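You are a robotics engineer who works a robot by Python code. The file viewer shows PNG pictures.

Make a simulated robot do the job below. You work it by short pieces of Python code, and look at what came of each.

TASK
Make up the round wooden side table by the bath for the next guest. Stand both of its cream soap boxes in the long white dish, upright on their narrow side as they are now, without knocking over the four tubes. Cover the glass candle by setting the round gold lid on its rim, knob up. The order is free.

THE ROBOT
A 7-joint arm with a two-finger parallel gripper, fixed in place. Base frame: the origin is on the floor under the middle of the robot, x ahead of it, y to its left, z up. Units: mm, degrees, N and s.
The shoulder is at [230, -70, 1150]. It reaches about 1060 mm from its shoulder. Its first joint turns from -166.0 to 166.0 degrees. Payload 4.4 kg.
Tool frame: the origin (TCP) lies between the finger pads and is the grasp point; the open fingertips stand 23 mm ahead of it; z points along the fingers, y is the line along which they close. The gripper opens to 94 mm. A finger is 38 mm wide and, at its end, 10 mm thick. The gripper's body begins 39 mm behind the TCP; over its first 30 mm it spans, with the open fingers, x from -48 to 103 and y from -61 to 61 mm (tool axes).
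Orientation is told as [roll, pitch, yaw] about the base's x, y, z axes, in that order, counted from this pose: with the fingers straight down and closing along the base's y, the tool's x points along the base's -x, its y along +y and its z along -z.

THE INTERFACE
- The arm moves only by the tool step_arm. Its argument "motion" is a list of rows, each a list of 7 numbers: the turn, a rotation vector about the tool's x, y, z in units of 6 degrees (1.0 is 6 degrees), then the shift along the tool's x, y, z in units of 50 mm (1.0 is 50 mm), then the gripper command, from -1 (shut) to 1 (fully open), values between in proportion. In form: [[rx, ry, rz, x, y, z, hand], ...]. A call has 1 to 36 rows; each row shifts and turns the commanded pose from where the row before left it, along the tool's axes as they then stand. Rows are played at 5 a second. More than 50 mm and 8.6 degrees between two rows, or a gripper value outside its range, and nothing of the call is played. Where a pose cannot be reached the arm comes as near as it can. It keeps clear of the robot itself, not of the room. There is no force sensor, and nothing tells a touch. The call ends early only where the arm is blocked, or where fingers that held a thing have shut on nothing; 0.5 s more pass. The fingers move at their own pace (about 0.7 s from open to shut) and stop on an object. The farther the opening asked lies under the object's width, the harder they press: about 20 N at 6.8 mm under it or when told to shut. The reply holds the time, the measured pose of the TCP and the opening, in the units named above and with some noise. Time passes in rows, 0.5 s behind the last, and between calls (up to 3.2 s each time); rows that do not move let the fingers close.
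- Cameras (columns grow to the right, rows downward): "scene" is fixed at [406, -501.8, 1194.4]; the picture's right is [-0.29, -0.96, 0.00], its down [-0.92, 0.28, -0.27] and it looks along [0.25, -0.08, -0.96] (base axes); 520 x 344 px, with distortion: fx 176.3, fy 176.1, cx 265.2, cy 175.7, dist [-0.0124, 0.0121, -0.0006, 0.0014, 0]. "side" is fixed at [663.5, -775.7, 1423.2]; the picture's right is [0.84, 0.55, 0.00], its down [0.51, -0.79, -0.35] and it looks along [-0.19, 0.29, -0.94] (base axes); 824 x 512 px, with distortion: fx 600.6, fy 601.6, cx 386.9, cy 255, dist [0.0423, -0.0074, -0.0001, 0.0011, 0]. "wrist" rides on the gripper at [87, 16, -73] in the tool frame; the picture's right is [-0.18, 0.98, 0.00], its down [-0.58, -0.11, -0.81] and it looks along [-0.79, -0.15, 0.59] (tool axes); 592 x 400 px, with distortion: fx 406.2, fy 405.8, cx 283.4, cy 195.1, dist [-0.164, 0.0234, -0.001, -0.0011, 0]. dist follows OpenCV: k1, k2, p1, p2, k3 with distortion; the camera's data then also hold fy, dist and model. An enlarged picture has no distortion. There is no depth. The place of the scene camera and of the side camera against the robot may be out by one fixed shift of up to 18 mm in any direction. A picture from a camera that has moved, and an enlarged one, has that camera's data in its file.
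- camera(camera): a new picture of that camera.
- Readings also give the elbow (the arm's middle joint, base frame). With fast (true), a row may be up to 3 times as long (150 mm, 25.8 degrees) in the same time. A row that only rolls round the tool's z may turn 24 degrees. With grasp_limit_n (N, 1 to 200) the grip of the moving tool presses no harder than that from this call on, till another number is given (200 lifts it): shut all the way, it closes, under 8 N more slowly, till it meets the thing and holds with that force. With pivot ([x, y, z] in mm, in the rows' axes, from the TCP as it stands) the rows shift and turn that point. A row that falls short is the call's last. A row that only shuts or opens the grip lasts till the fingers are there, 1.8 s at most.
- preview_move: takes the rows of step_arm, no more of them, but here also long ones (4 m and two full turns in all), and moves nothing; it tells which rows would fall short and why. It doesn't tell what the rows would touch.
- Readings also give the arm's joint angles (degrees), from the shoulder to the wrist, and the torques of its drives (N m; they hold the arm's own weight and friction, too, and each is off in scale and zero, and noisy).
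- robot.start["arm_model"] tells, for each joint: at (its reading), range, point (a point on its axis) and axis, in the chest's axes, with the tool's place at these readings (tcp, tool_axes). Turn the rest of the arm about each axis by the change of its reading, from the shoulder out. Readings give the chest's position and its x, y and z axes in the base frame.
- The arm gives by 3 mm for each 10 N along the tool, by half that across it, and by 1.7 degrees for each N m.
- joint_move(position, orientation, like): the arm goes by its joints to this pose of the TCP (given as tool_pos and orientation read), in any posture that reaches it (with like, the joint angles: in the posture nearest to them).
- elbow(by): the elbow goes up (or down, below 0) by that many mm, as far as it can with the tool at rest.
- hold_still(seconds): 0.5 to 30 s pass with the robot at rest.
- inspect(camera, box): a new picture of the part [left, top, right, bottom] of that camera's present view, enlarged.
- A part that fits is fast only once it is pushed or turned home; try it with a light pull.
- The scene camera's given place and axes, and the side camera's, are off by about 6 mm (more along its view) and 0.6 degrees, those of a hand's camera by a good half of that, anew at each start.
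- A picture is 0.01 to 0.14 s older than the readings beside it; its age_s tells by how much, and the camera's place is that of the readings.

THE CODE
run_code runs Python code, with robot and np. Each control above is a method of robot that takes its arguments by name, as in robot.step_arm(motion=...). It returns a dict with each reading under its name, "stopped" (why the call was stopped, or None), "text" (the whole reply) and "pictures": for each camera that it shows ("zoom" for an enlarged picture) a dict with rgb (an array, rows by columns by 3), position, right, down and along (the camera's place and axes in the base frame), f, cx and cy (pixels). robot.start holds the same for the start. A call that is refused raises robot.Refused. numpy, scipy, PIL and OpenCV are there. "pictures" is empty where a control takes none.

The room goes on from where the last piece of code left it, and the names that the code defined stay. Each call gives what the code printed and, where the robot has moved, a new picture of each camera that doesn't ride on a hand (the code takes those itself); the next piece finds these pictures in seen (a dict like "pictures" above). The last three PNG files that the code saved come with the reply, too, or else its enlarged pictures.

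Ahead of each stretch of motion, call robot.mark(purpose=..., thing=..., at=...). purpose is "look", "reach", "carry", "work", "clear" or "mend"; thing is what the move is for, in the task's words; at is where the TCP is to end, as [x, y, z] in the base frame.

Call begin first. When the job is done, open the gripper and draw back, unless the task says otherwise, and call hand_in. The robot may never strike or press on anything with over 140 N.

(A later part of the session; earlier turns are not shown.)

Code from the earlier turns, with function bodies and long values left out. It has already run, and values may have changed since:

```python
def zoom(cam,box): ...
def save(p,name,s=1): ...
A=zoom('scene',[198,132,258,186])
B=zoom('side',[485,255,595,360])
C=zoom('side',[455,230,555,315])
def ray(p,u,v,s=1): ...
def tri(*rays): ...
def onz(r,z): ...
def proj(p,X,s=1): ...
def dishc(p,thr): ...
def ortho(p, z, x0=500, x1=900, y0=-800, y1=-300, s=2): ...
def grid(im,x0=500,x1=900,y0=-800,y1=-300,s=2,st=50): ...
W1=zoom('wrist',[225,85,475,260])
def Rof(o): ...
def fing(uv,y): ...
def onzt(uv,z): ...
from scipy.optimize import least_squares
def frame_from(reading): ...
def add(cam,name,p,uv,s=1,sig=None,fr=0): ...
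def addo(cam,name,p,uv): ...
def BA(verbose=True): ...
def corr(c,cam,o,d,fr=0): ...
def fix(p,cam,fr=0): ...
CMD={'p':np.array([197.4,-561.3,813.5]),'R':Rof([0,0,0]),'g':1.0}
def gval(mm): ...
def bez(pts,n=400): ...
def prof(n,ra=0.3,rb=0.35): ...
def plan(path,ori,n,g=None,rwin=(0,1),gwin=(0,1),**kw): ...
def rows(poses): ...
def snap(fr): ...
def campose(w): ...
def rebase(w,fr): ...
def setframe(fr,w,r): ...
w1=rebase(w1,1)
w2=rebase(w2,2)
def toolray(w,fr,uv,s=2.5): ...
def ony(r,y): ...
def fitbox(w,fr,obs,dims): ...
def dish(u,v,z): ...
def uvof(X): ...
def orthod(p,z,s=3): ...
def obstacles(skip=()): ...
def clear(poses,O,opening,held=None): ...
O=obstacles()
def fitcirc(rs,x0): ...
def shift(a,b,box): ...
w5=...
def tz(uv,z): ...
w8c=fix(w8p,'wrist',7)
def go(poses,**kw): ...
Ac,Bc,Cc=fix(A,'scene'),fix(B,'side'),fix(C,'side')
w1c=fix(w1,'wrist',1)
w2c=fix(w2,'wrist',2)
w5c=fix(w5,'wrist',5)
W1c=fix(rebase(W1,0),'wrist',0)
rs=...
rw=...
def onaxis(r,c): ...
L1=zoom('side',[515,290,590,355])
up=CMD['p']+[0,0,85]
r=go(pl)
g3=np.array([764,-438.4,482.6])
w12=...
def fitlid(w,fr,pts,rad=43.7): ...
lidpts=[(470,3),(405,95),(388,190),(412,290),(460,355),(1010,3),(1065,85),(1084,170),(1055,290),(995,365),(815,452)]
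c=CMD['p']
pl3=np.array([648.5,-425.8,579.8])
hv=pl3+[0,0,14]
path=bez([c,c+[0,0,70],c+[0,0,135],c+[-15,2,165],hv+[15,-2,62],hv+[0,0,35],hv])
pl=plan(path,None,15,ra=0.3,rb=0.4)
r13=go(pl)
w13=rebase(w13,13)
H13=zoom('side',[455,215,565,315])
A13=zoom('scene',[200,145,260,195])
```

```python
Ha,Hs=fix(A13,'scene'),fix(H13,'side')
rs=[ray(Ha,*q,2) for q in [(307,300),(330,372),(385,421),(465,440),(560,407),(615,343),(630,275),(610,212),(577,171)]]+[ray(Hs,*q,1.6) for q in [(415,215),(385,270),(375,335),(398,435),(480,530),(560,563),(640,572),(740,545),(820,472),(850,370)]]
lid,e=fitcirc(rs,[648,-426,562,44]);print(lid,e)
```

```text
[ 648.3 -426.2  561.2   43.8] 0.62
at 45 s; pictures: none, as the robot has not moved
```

```python
pl3=CMD['p']+[0,0.2,-13.5]
robot.mark(purpose='carry',thing='round gold lid onto the rim of the glass candle',at=pl3.tolist())
r14=go(plan(bez([CMD['p'],pl3]),None,4,ra=0.2,rb=0.6))
w14,_,_=snap(14);setframe(14,w14,r14);w14=rebase(w14,14);save(w14,'w14.png',2.5)
H14=zoom('side',[455,215,565,315]);save(H14,'H14.png',1.6)
A14=zoom('scene',[200,145,260,195]);save(A14,'A14.png',2)
print(shift(w13,w14,(262,85,330,186)),shift(H13,H14,(265,150,530,285)),shift(A13,A14,(170,70,300,190)))
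print((proj(Hs,[660,-450,640-13.5])-proj(Hs,[660,-450,640])),(proj(Ha,[625,-440,655-13.5])-proj(Ha,[625,-440,655])))
```

```text
rows 4 max step 4.7 max turn 0.0
time_s: 46.4
tool_pos: [649.7, -423.8, 580.1]
orientation: [0.2, 0.0, -60.1]
opening: 19.7
joint angles: [40.3, 82.8, 0.1, 92.1, 1.6, 5.0, 18.4]
joint torques: [-0.23, -24.15, -1.05, -2.73, -0.08, -0.43, 0.21]
elbow: [586.7, -371.3, 1167.4]
joints allow a turn about the tool's z of: [220.0, -260.0]
chest position: [232.0, -2.3, 1148.5]
chest axes: [[1.0, 0.0, -0.0014], [0.0, 1.0, 0.001], [0.0014, -0.001, 1.0]] 
stopped None cmd [ 648.5 -425.6  580.3]
from cam [ 648.92 -423.49  579.54] [  0.18  -0.06 -60.18]
(0.0, 0.0, 0.86) (-4.0, 12.0, 0.8) (-0.5, 8.0, 0.55)
[[-9.7 16.9]] [[6.  9.3]]
at 46 s; pictures: scene, side, w14.png, H14.png, A14.png
```

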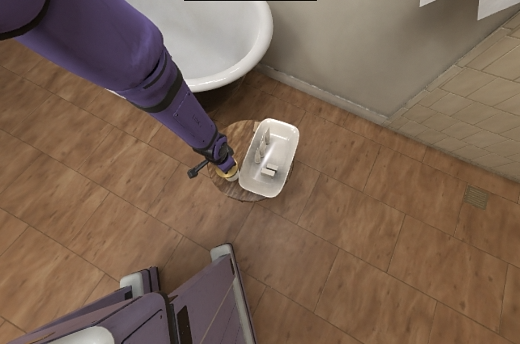

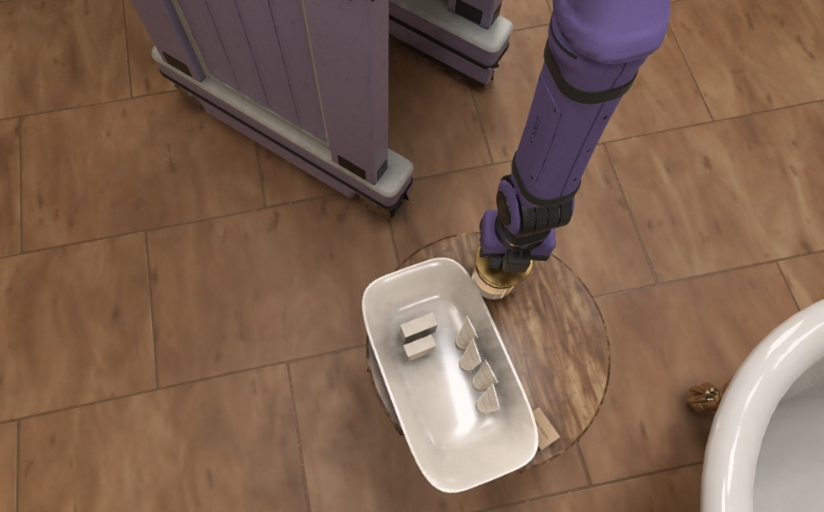

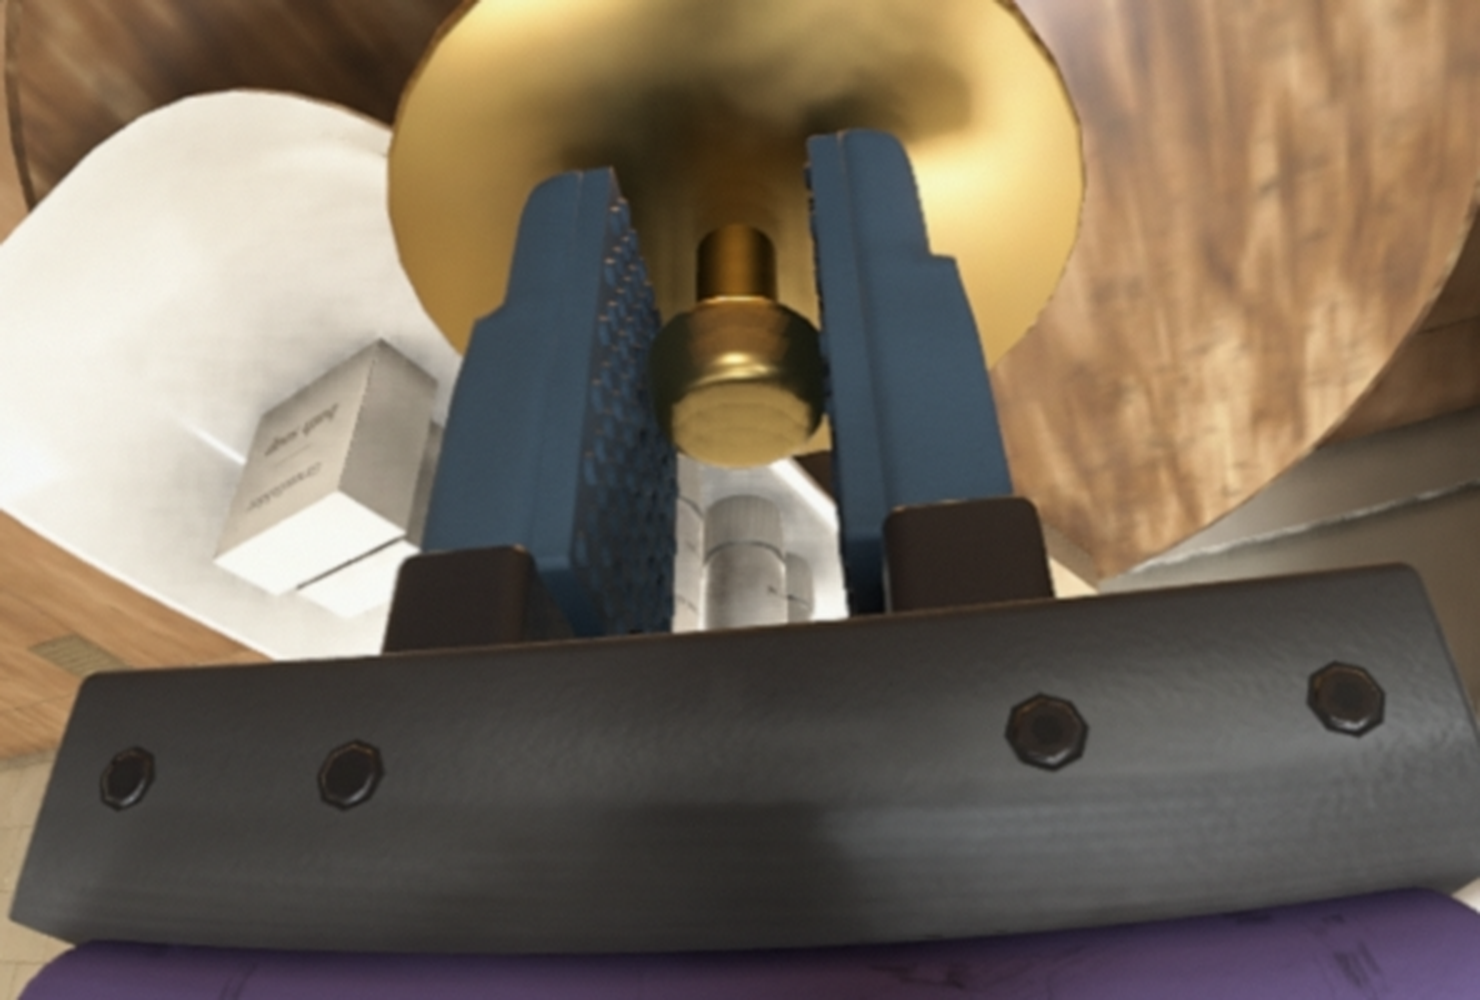

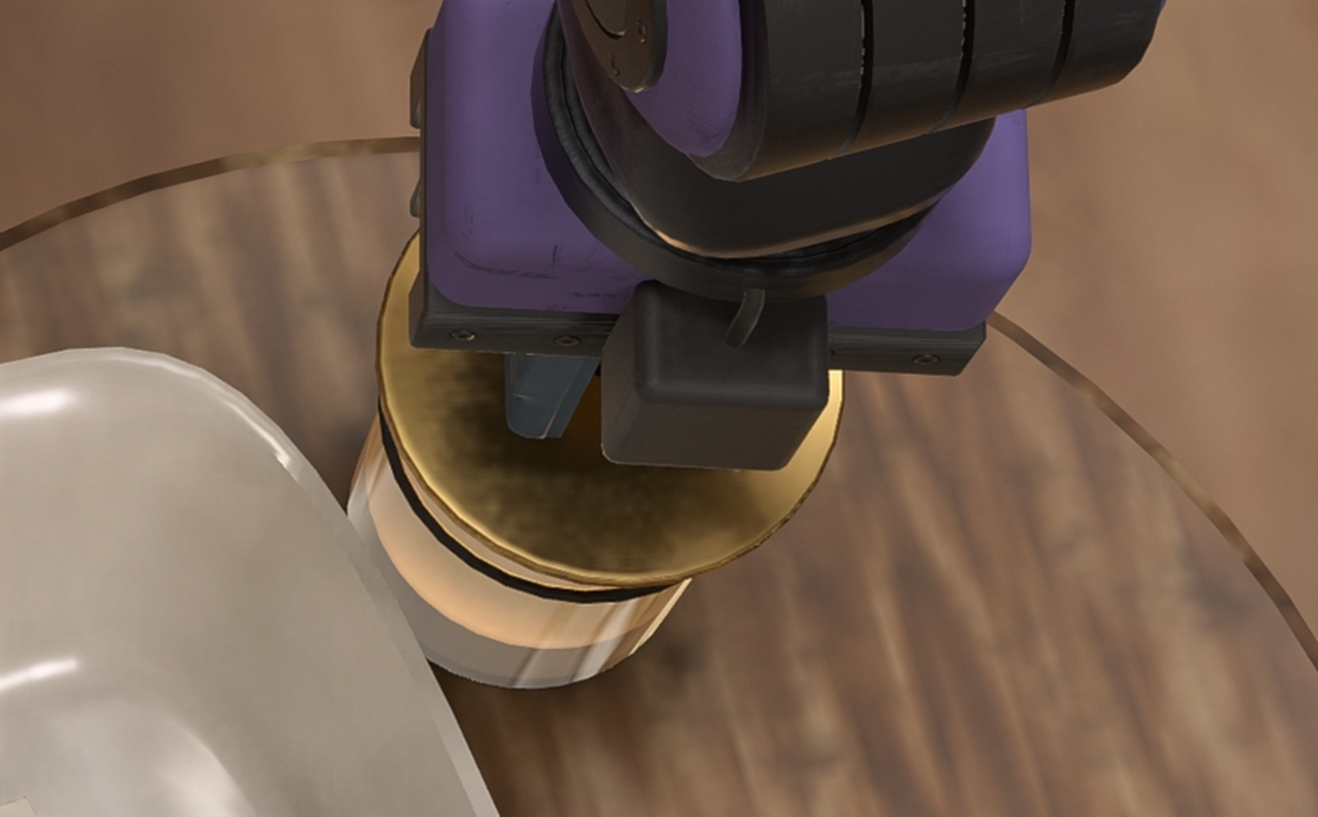

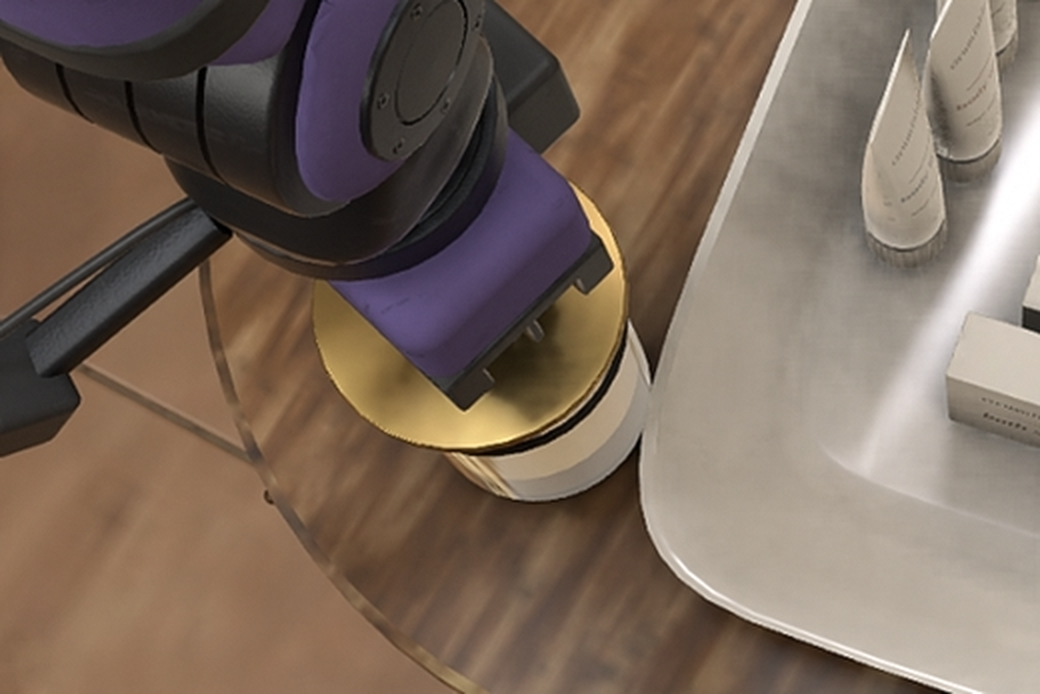

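```python
rs=[ray(Ha,*q,2) for q in [(313,315),(336,385),(390,433),(468,451),(560,419),(612,358),(629,290),(609,227),(572,181)]]+[ray(Hs,*q,1.6) for q in [(416,234),(386,290),(377,352),(399,450),(480,546),(560,580),(635,587),(735,561),(812,489),(844,388)]]
print(fitcirc(rs,[648,-426,550,44]))
for w,fr,q in ((w13,13,[(357,441),(230,516),(392,298)]),(w14,14,[(337,491),(216,561),(381,338)])):
    wc=fix(w,'wrist',fr);print([uvof(onz(ray(wc,*a,2.5),z)) for a,z in zip(q,(515.7,515.7,465.7))])
```

```text
(array([ 649.4, -424.2,  547.9,   43.8]), np.float64(0.58))
[array([-83.7, -12.4, 515.7]), array([-83.7,  41.6, 515.7]), array([-83.8, -10.3, 465.7])]
[array([-82.3, -11.4, 515.7]), array([-81.6,  41.1, 515.7]), array([-81.5, -11. , 465.7])]
at 46 s; pictures: none, as the robot has not moved
```

```python
c=CMD['p'];end=np.array([650,-385,750.])
robot.mark(purpose='clear',thing='round gold lid',at=end.tolist())
CMD['g']=gval(50)
pl=[(c,CMD['R'],gval(50))]+plan(bez([c,c+[0,0,100],end]),None,9,g=1.0,gwin=(0.1,0.6),ra=0.4,rb=0.35)
r15=go(pl)
F1=zoom('side',[385,220,585,420]);F2=zoom('scene',[205,115,305,205]);F3=zoom('side',[455,215,565,315])
save(F1,'F1.png',1.8);save(F2,'F2.png',2.5);save(F3,'F3.png',1.6)
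```

```text
rows 10 max step 27.0 max turn 0.0
time_s: 49.0
tool_pos: [650.4, -384.4, 749.6]
orientation: [0.2, 0.1, -60.1]
opening: 94.1
joint angles: [36.7, 61.9, -0.3, 111.0, 3.5, 7.0, 19.9]
joint torques: [1.04, -22.11, -0.73, -3.76, -0.12, -0.28, 0.05]
elbow: [578.1, -326.5, 1334.3]
joints allow a turn about the tool's z of: [210.0, -260.0]
chest position: [232.0, -2.2, 1148.5]
chest axes: [[1.0, -0.0001, -0.0014], [0.0001, 1.0, 0.0009], [0.0014, -0.0009, 1.0]] 
stopped None cmd [ 650. -385.  750.]
at 49 s; pictures: scene, side, F1.png, F2.png, F3.png
```

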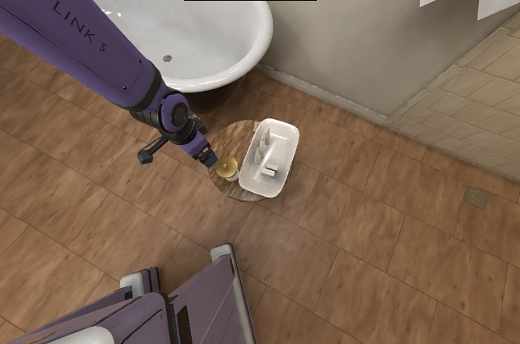

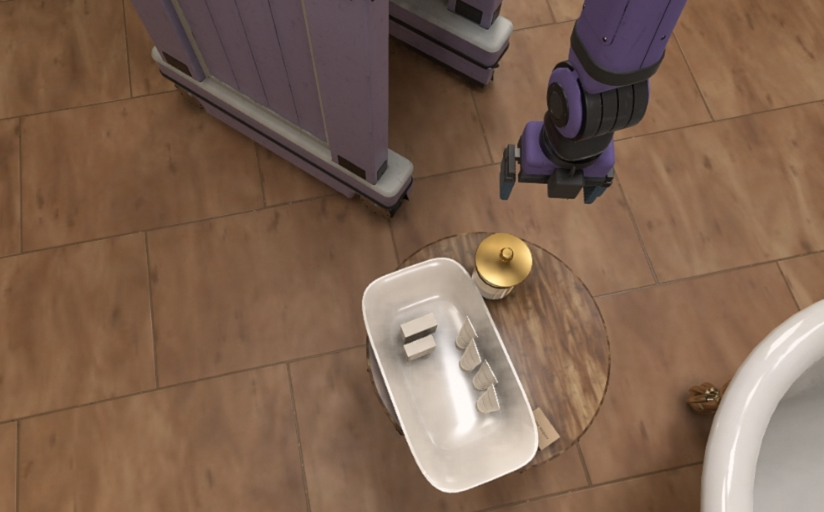

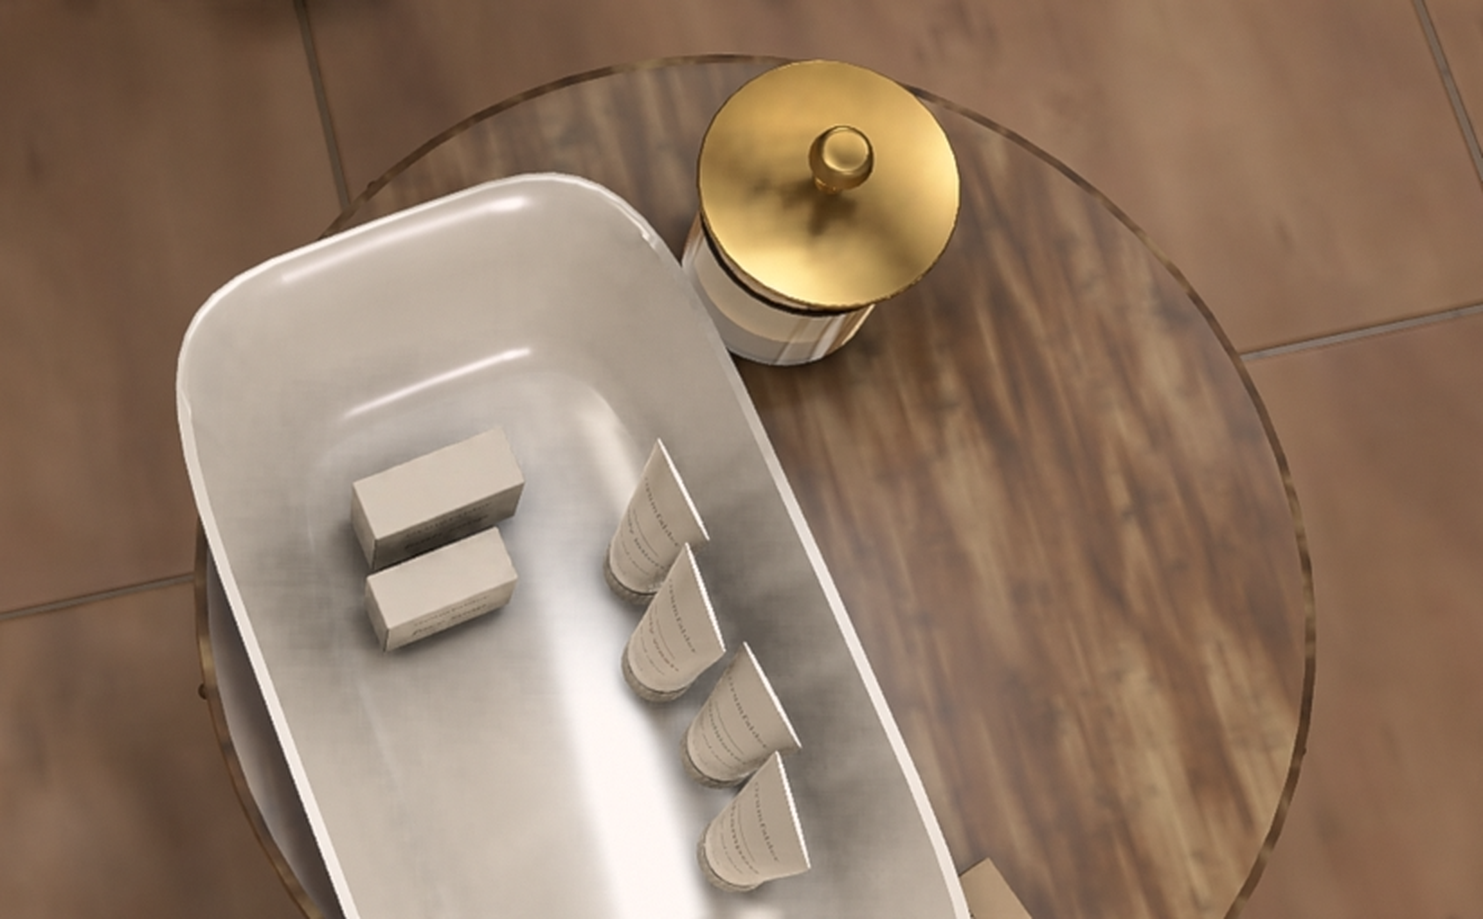

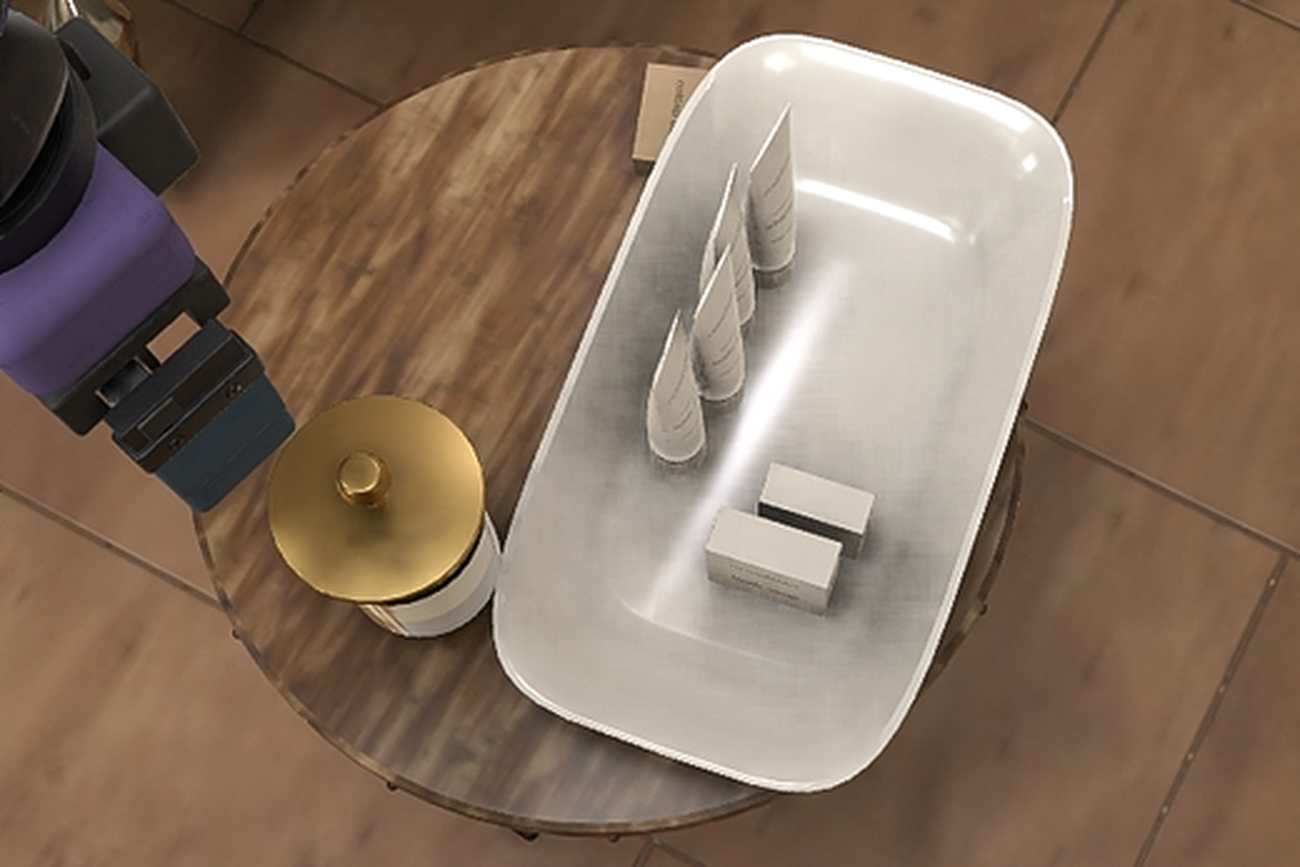

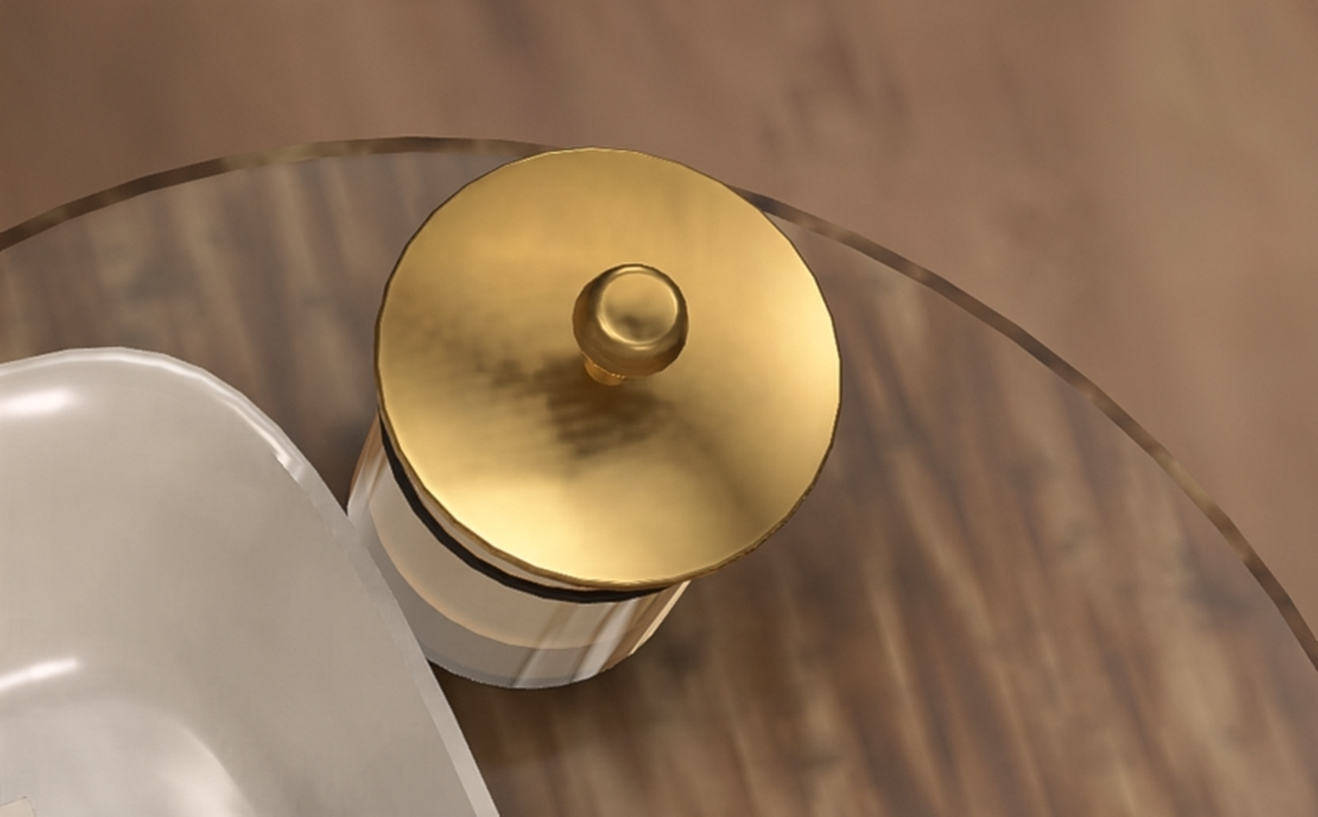

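Request:
hand_in()

```text
Handed in.
```

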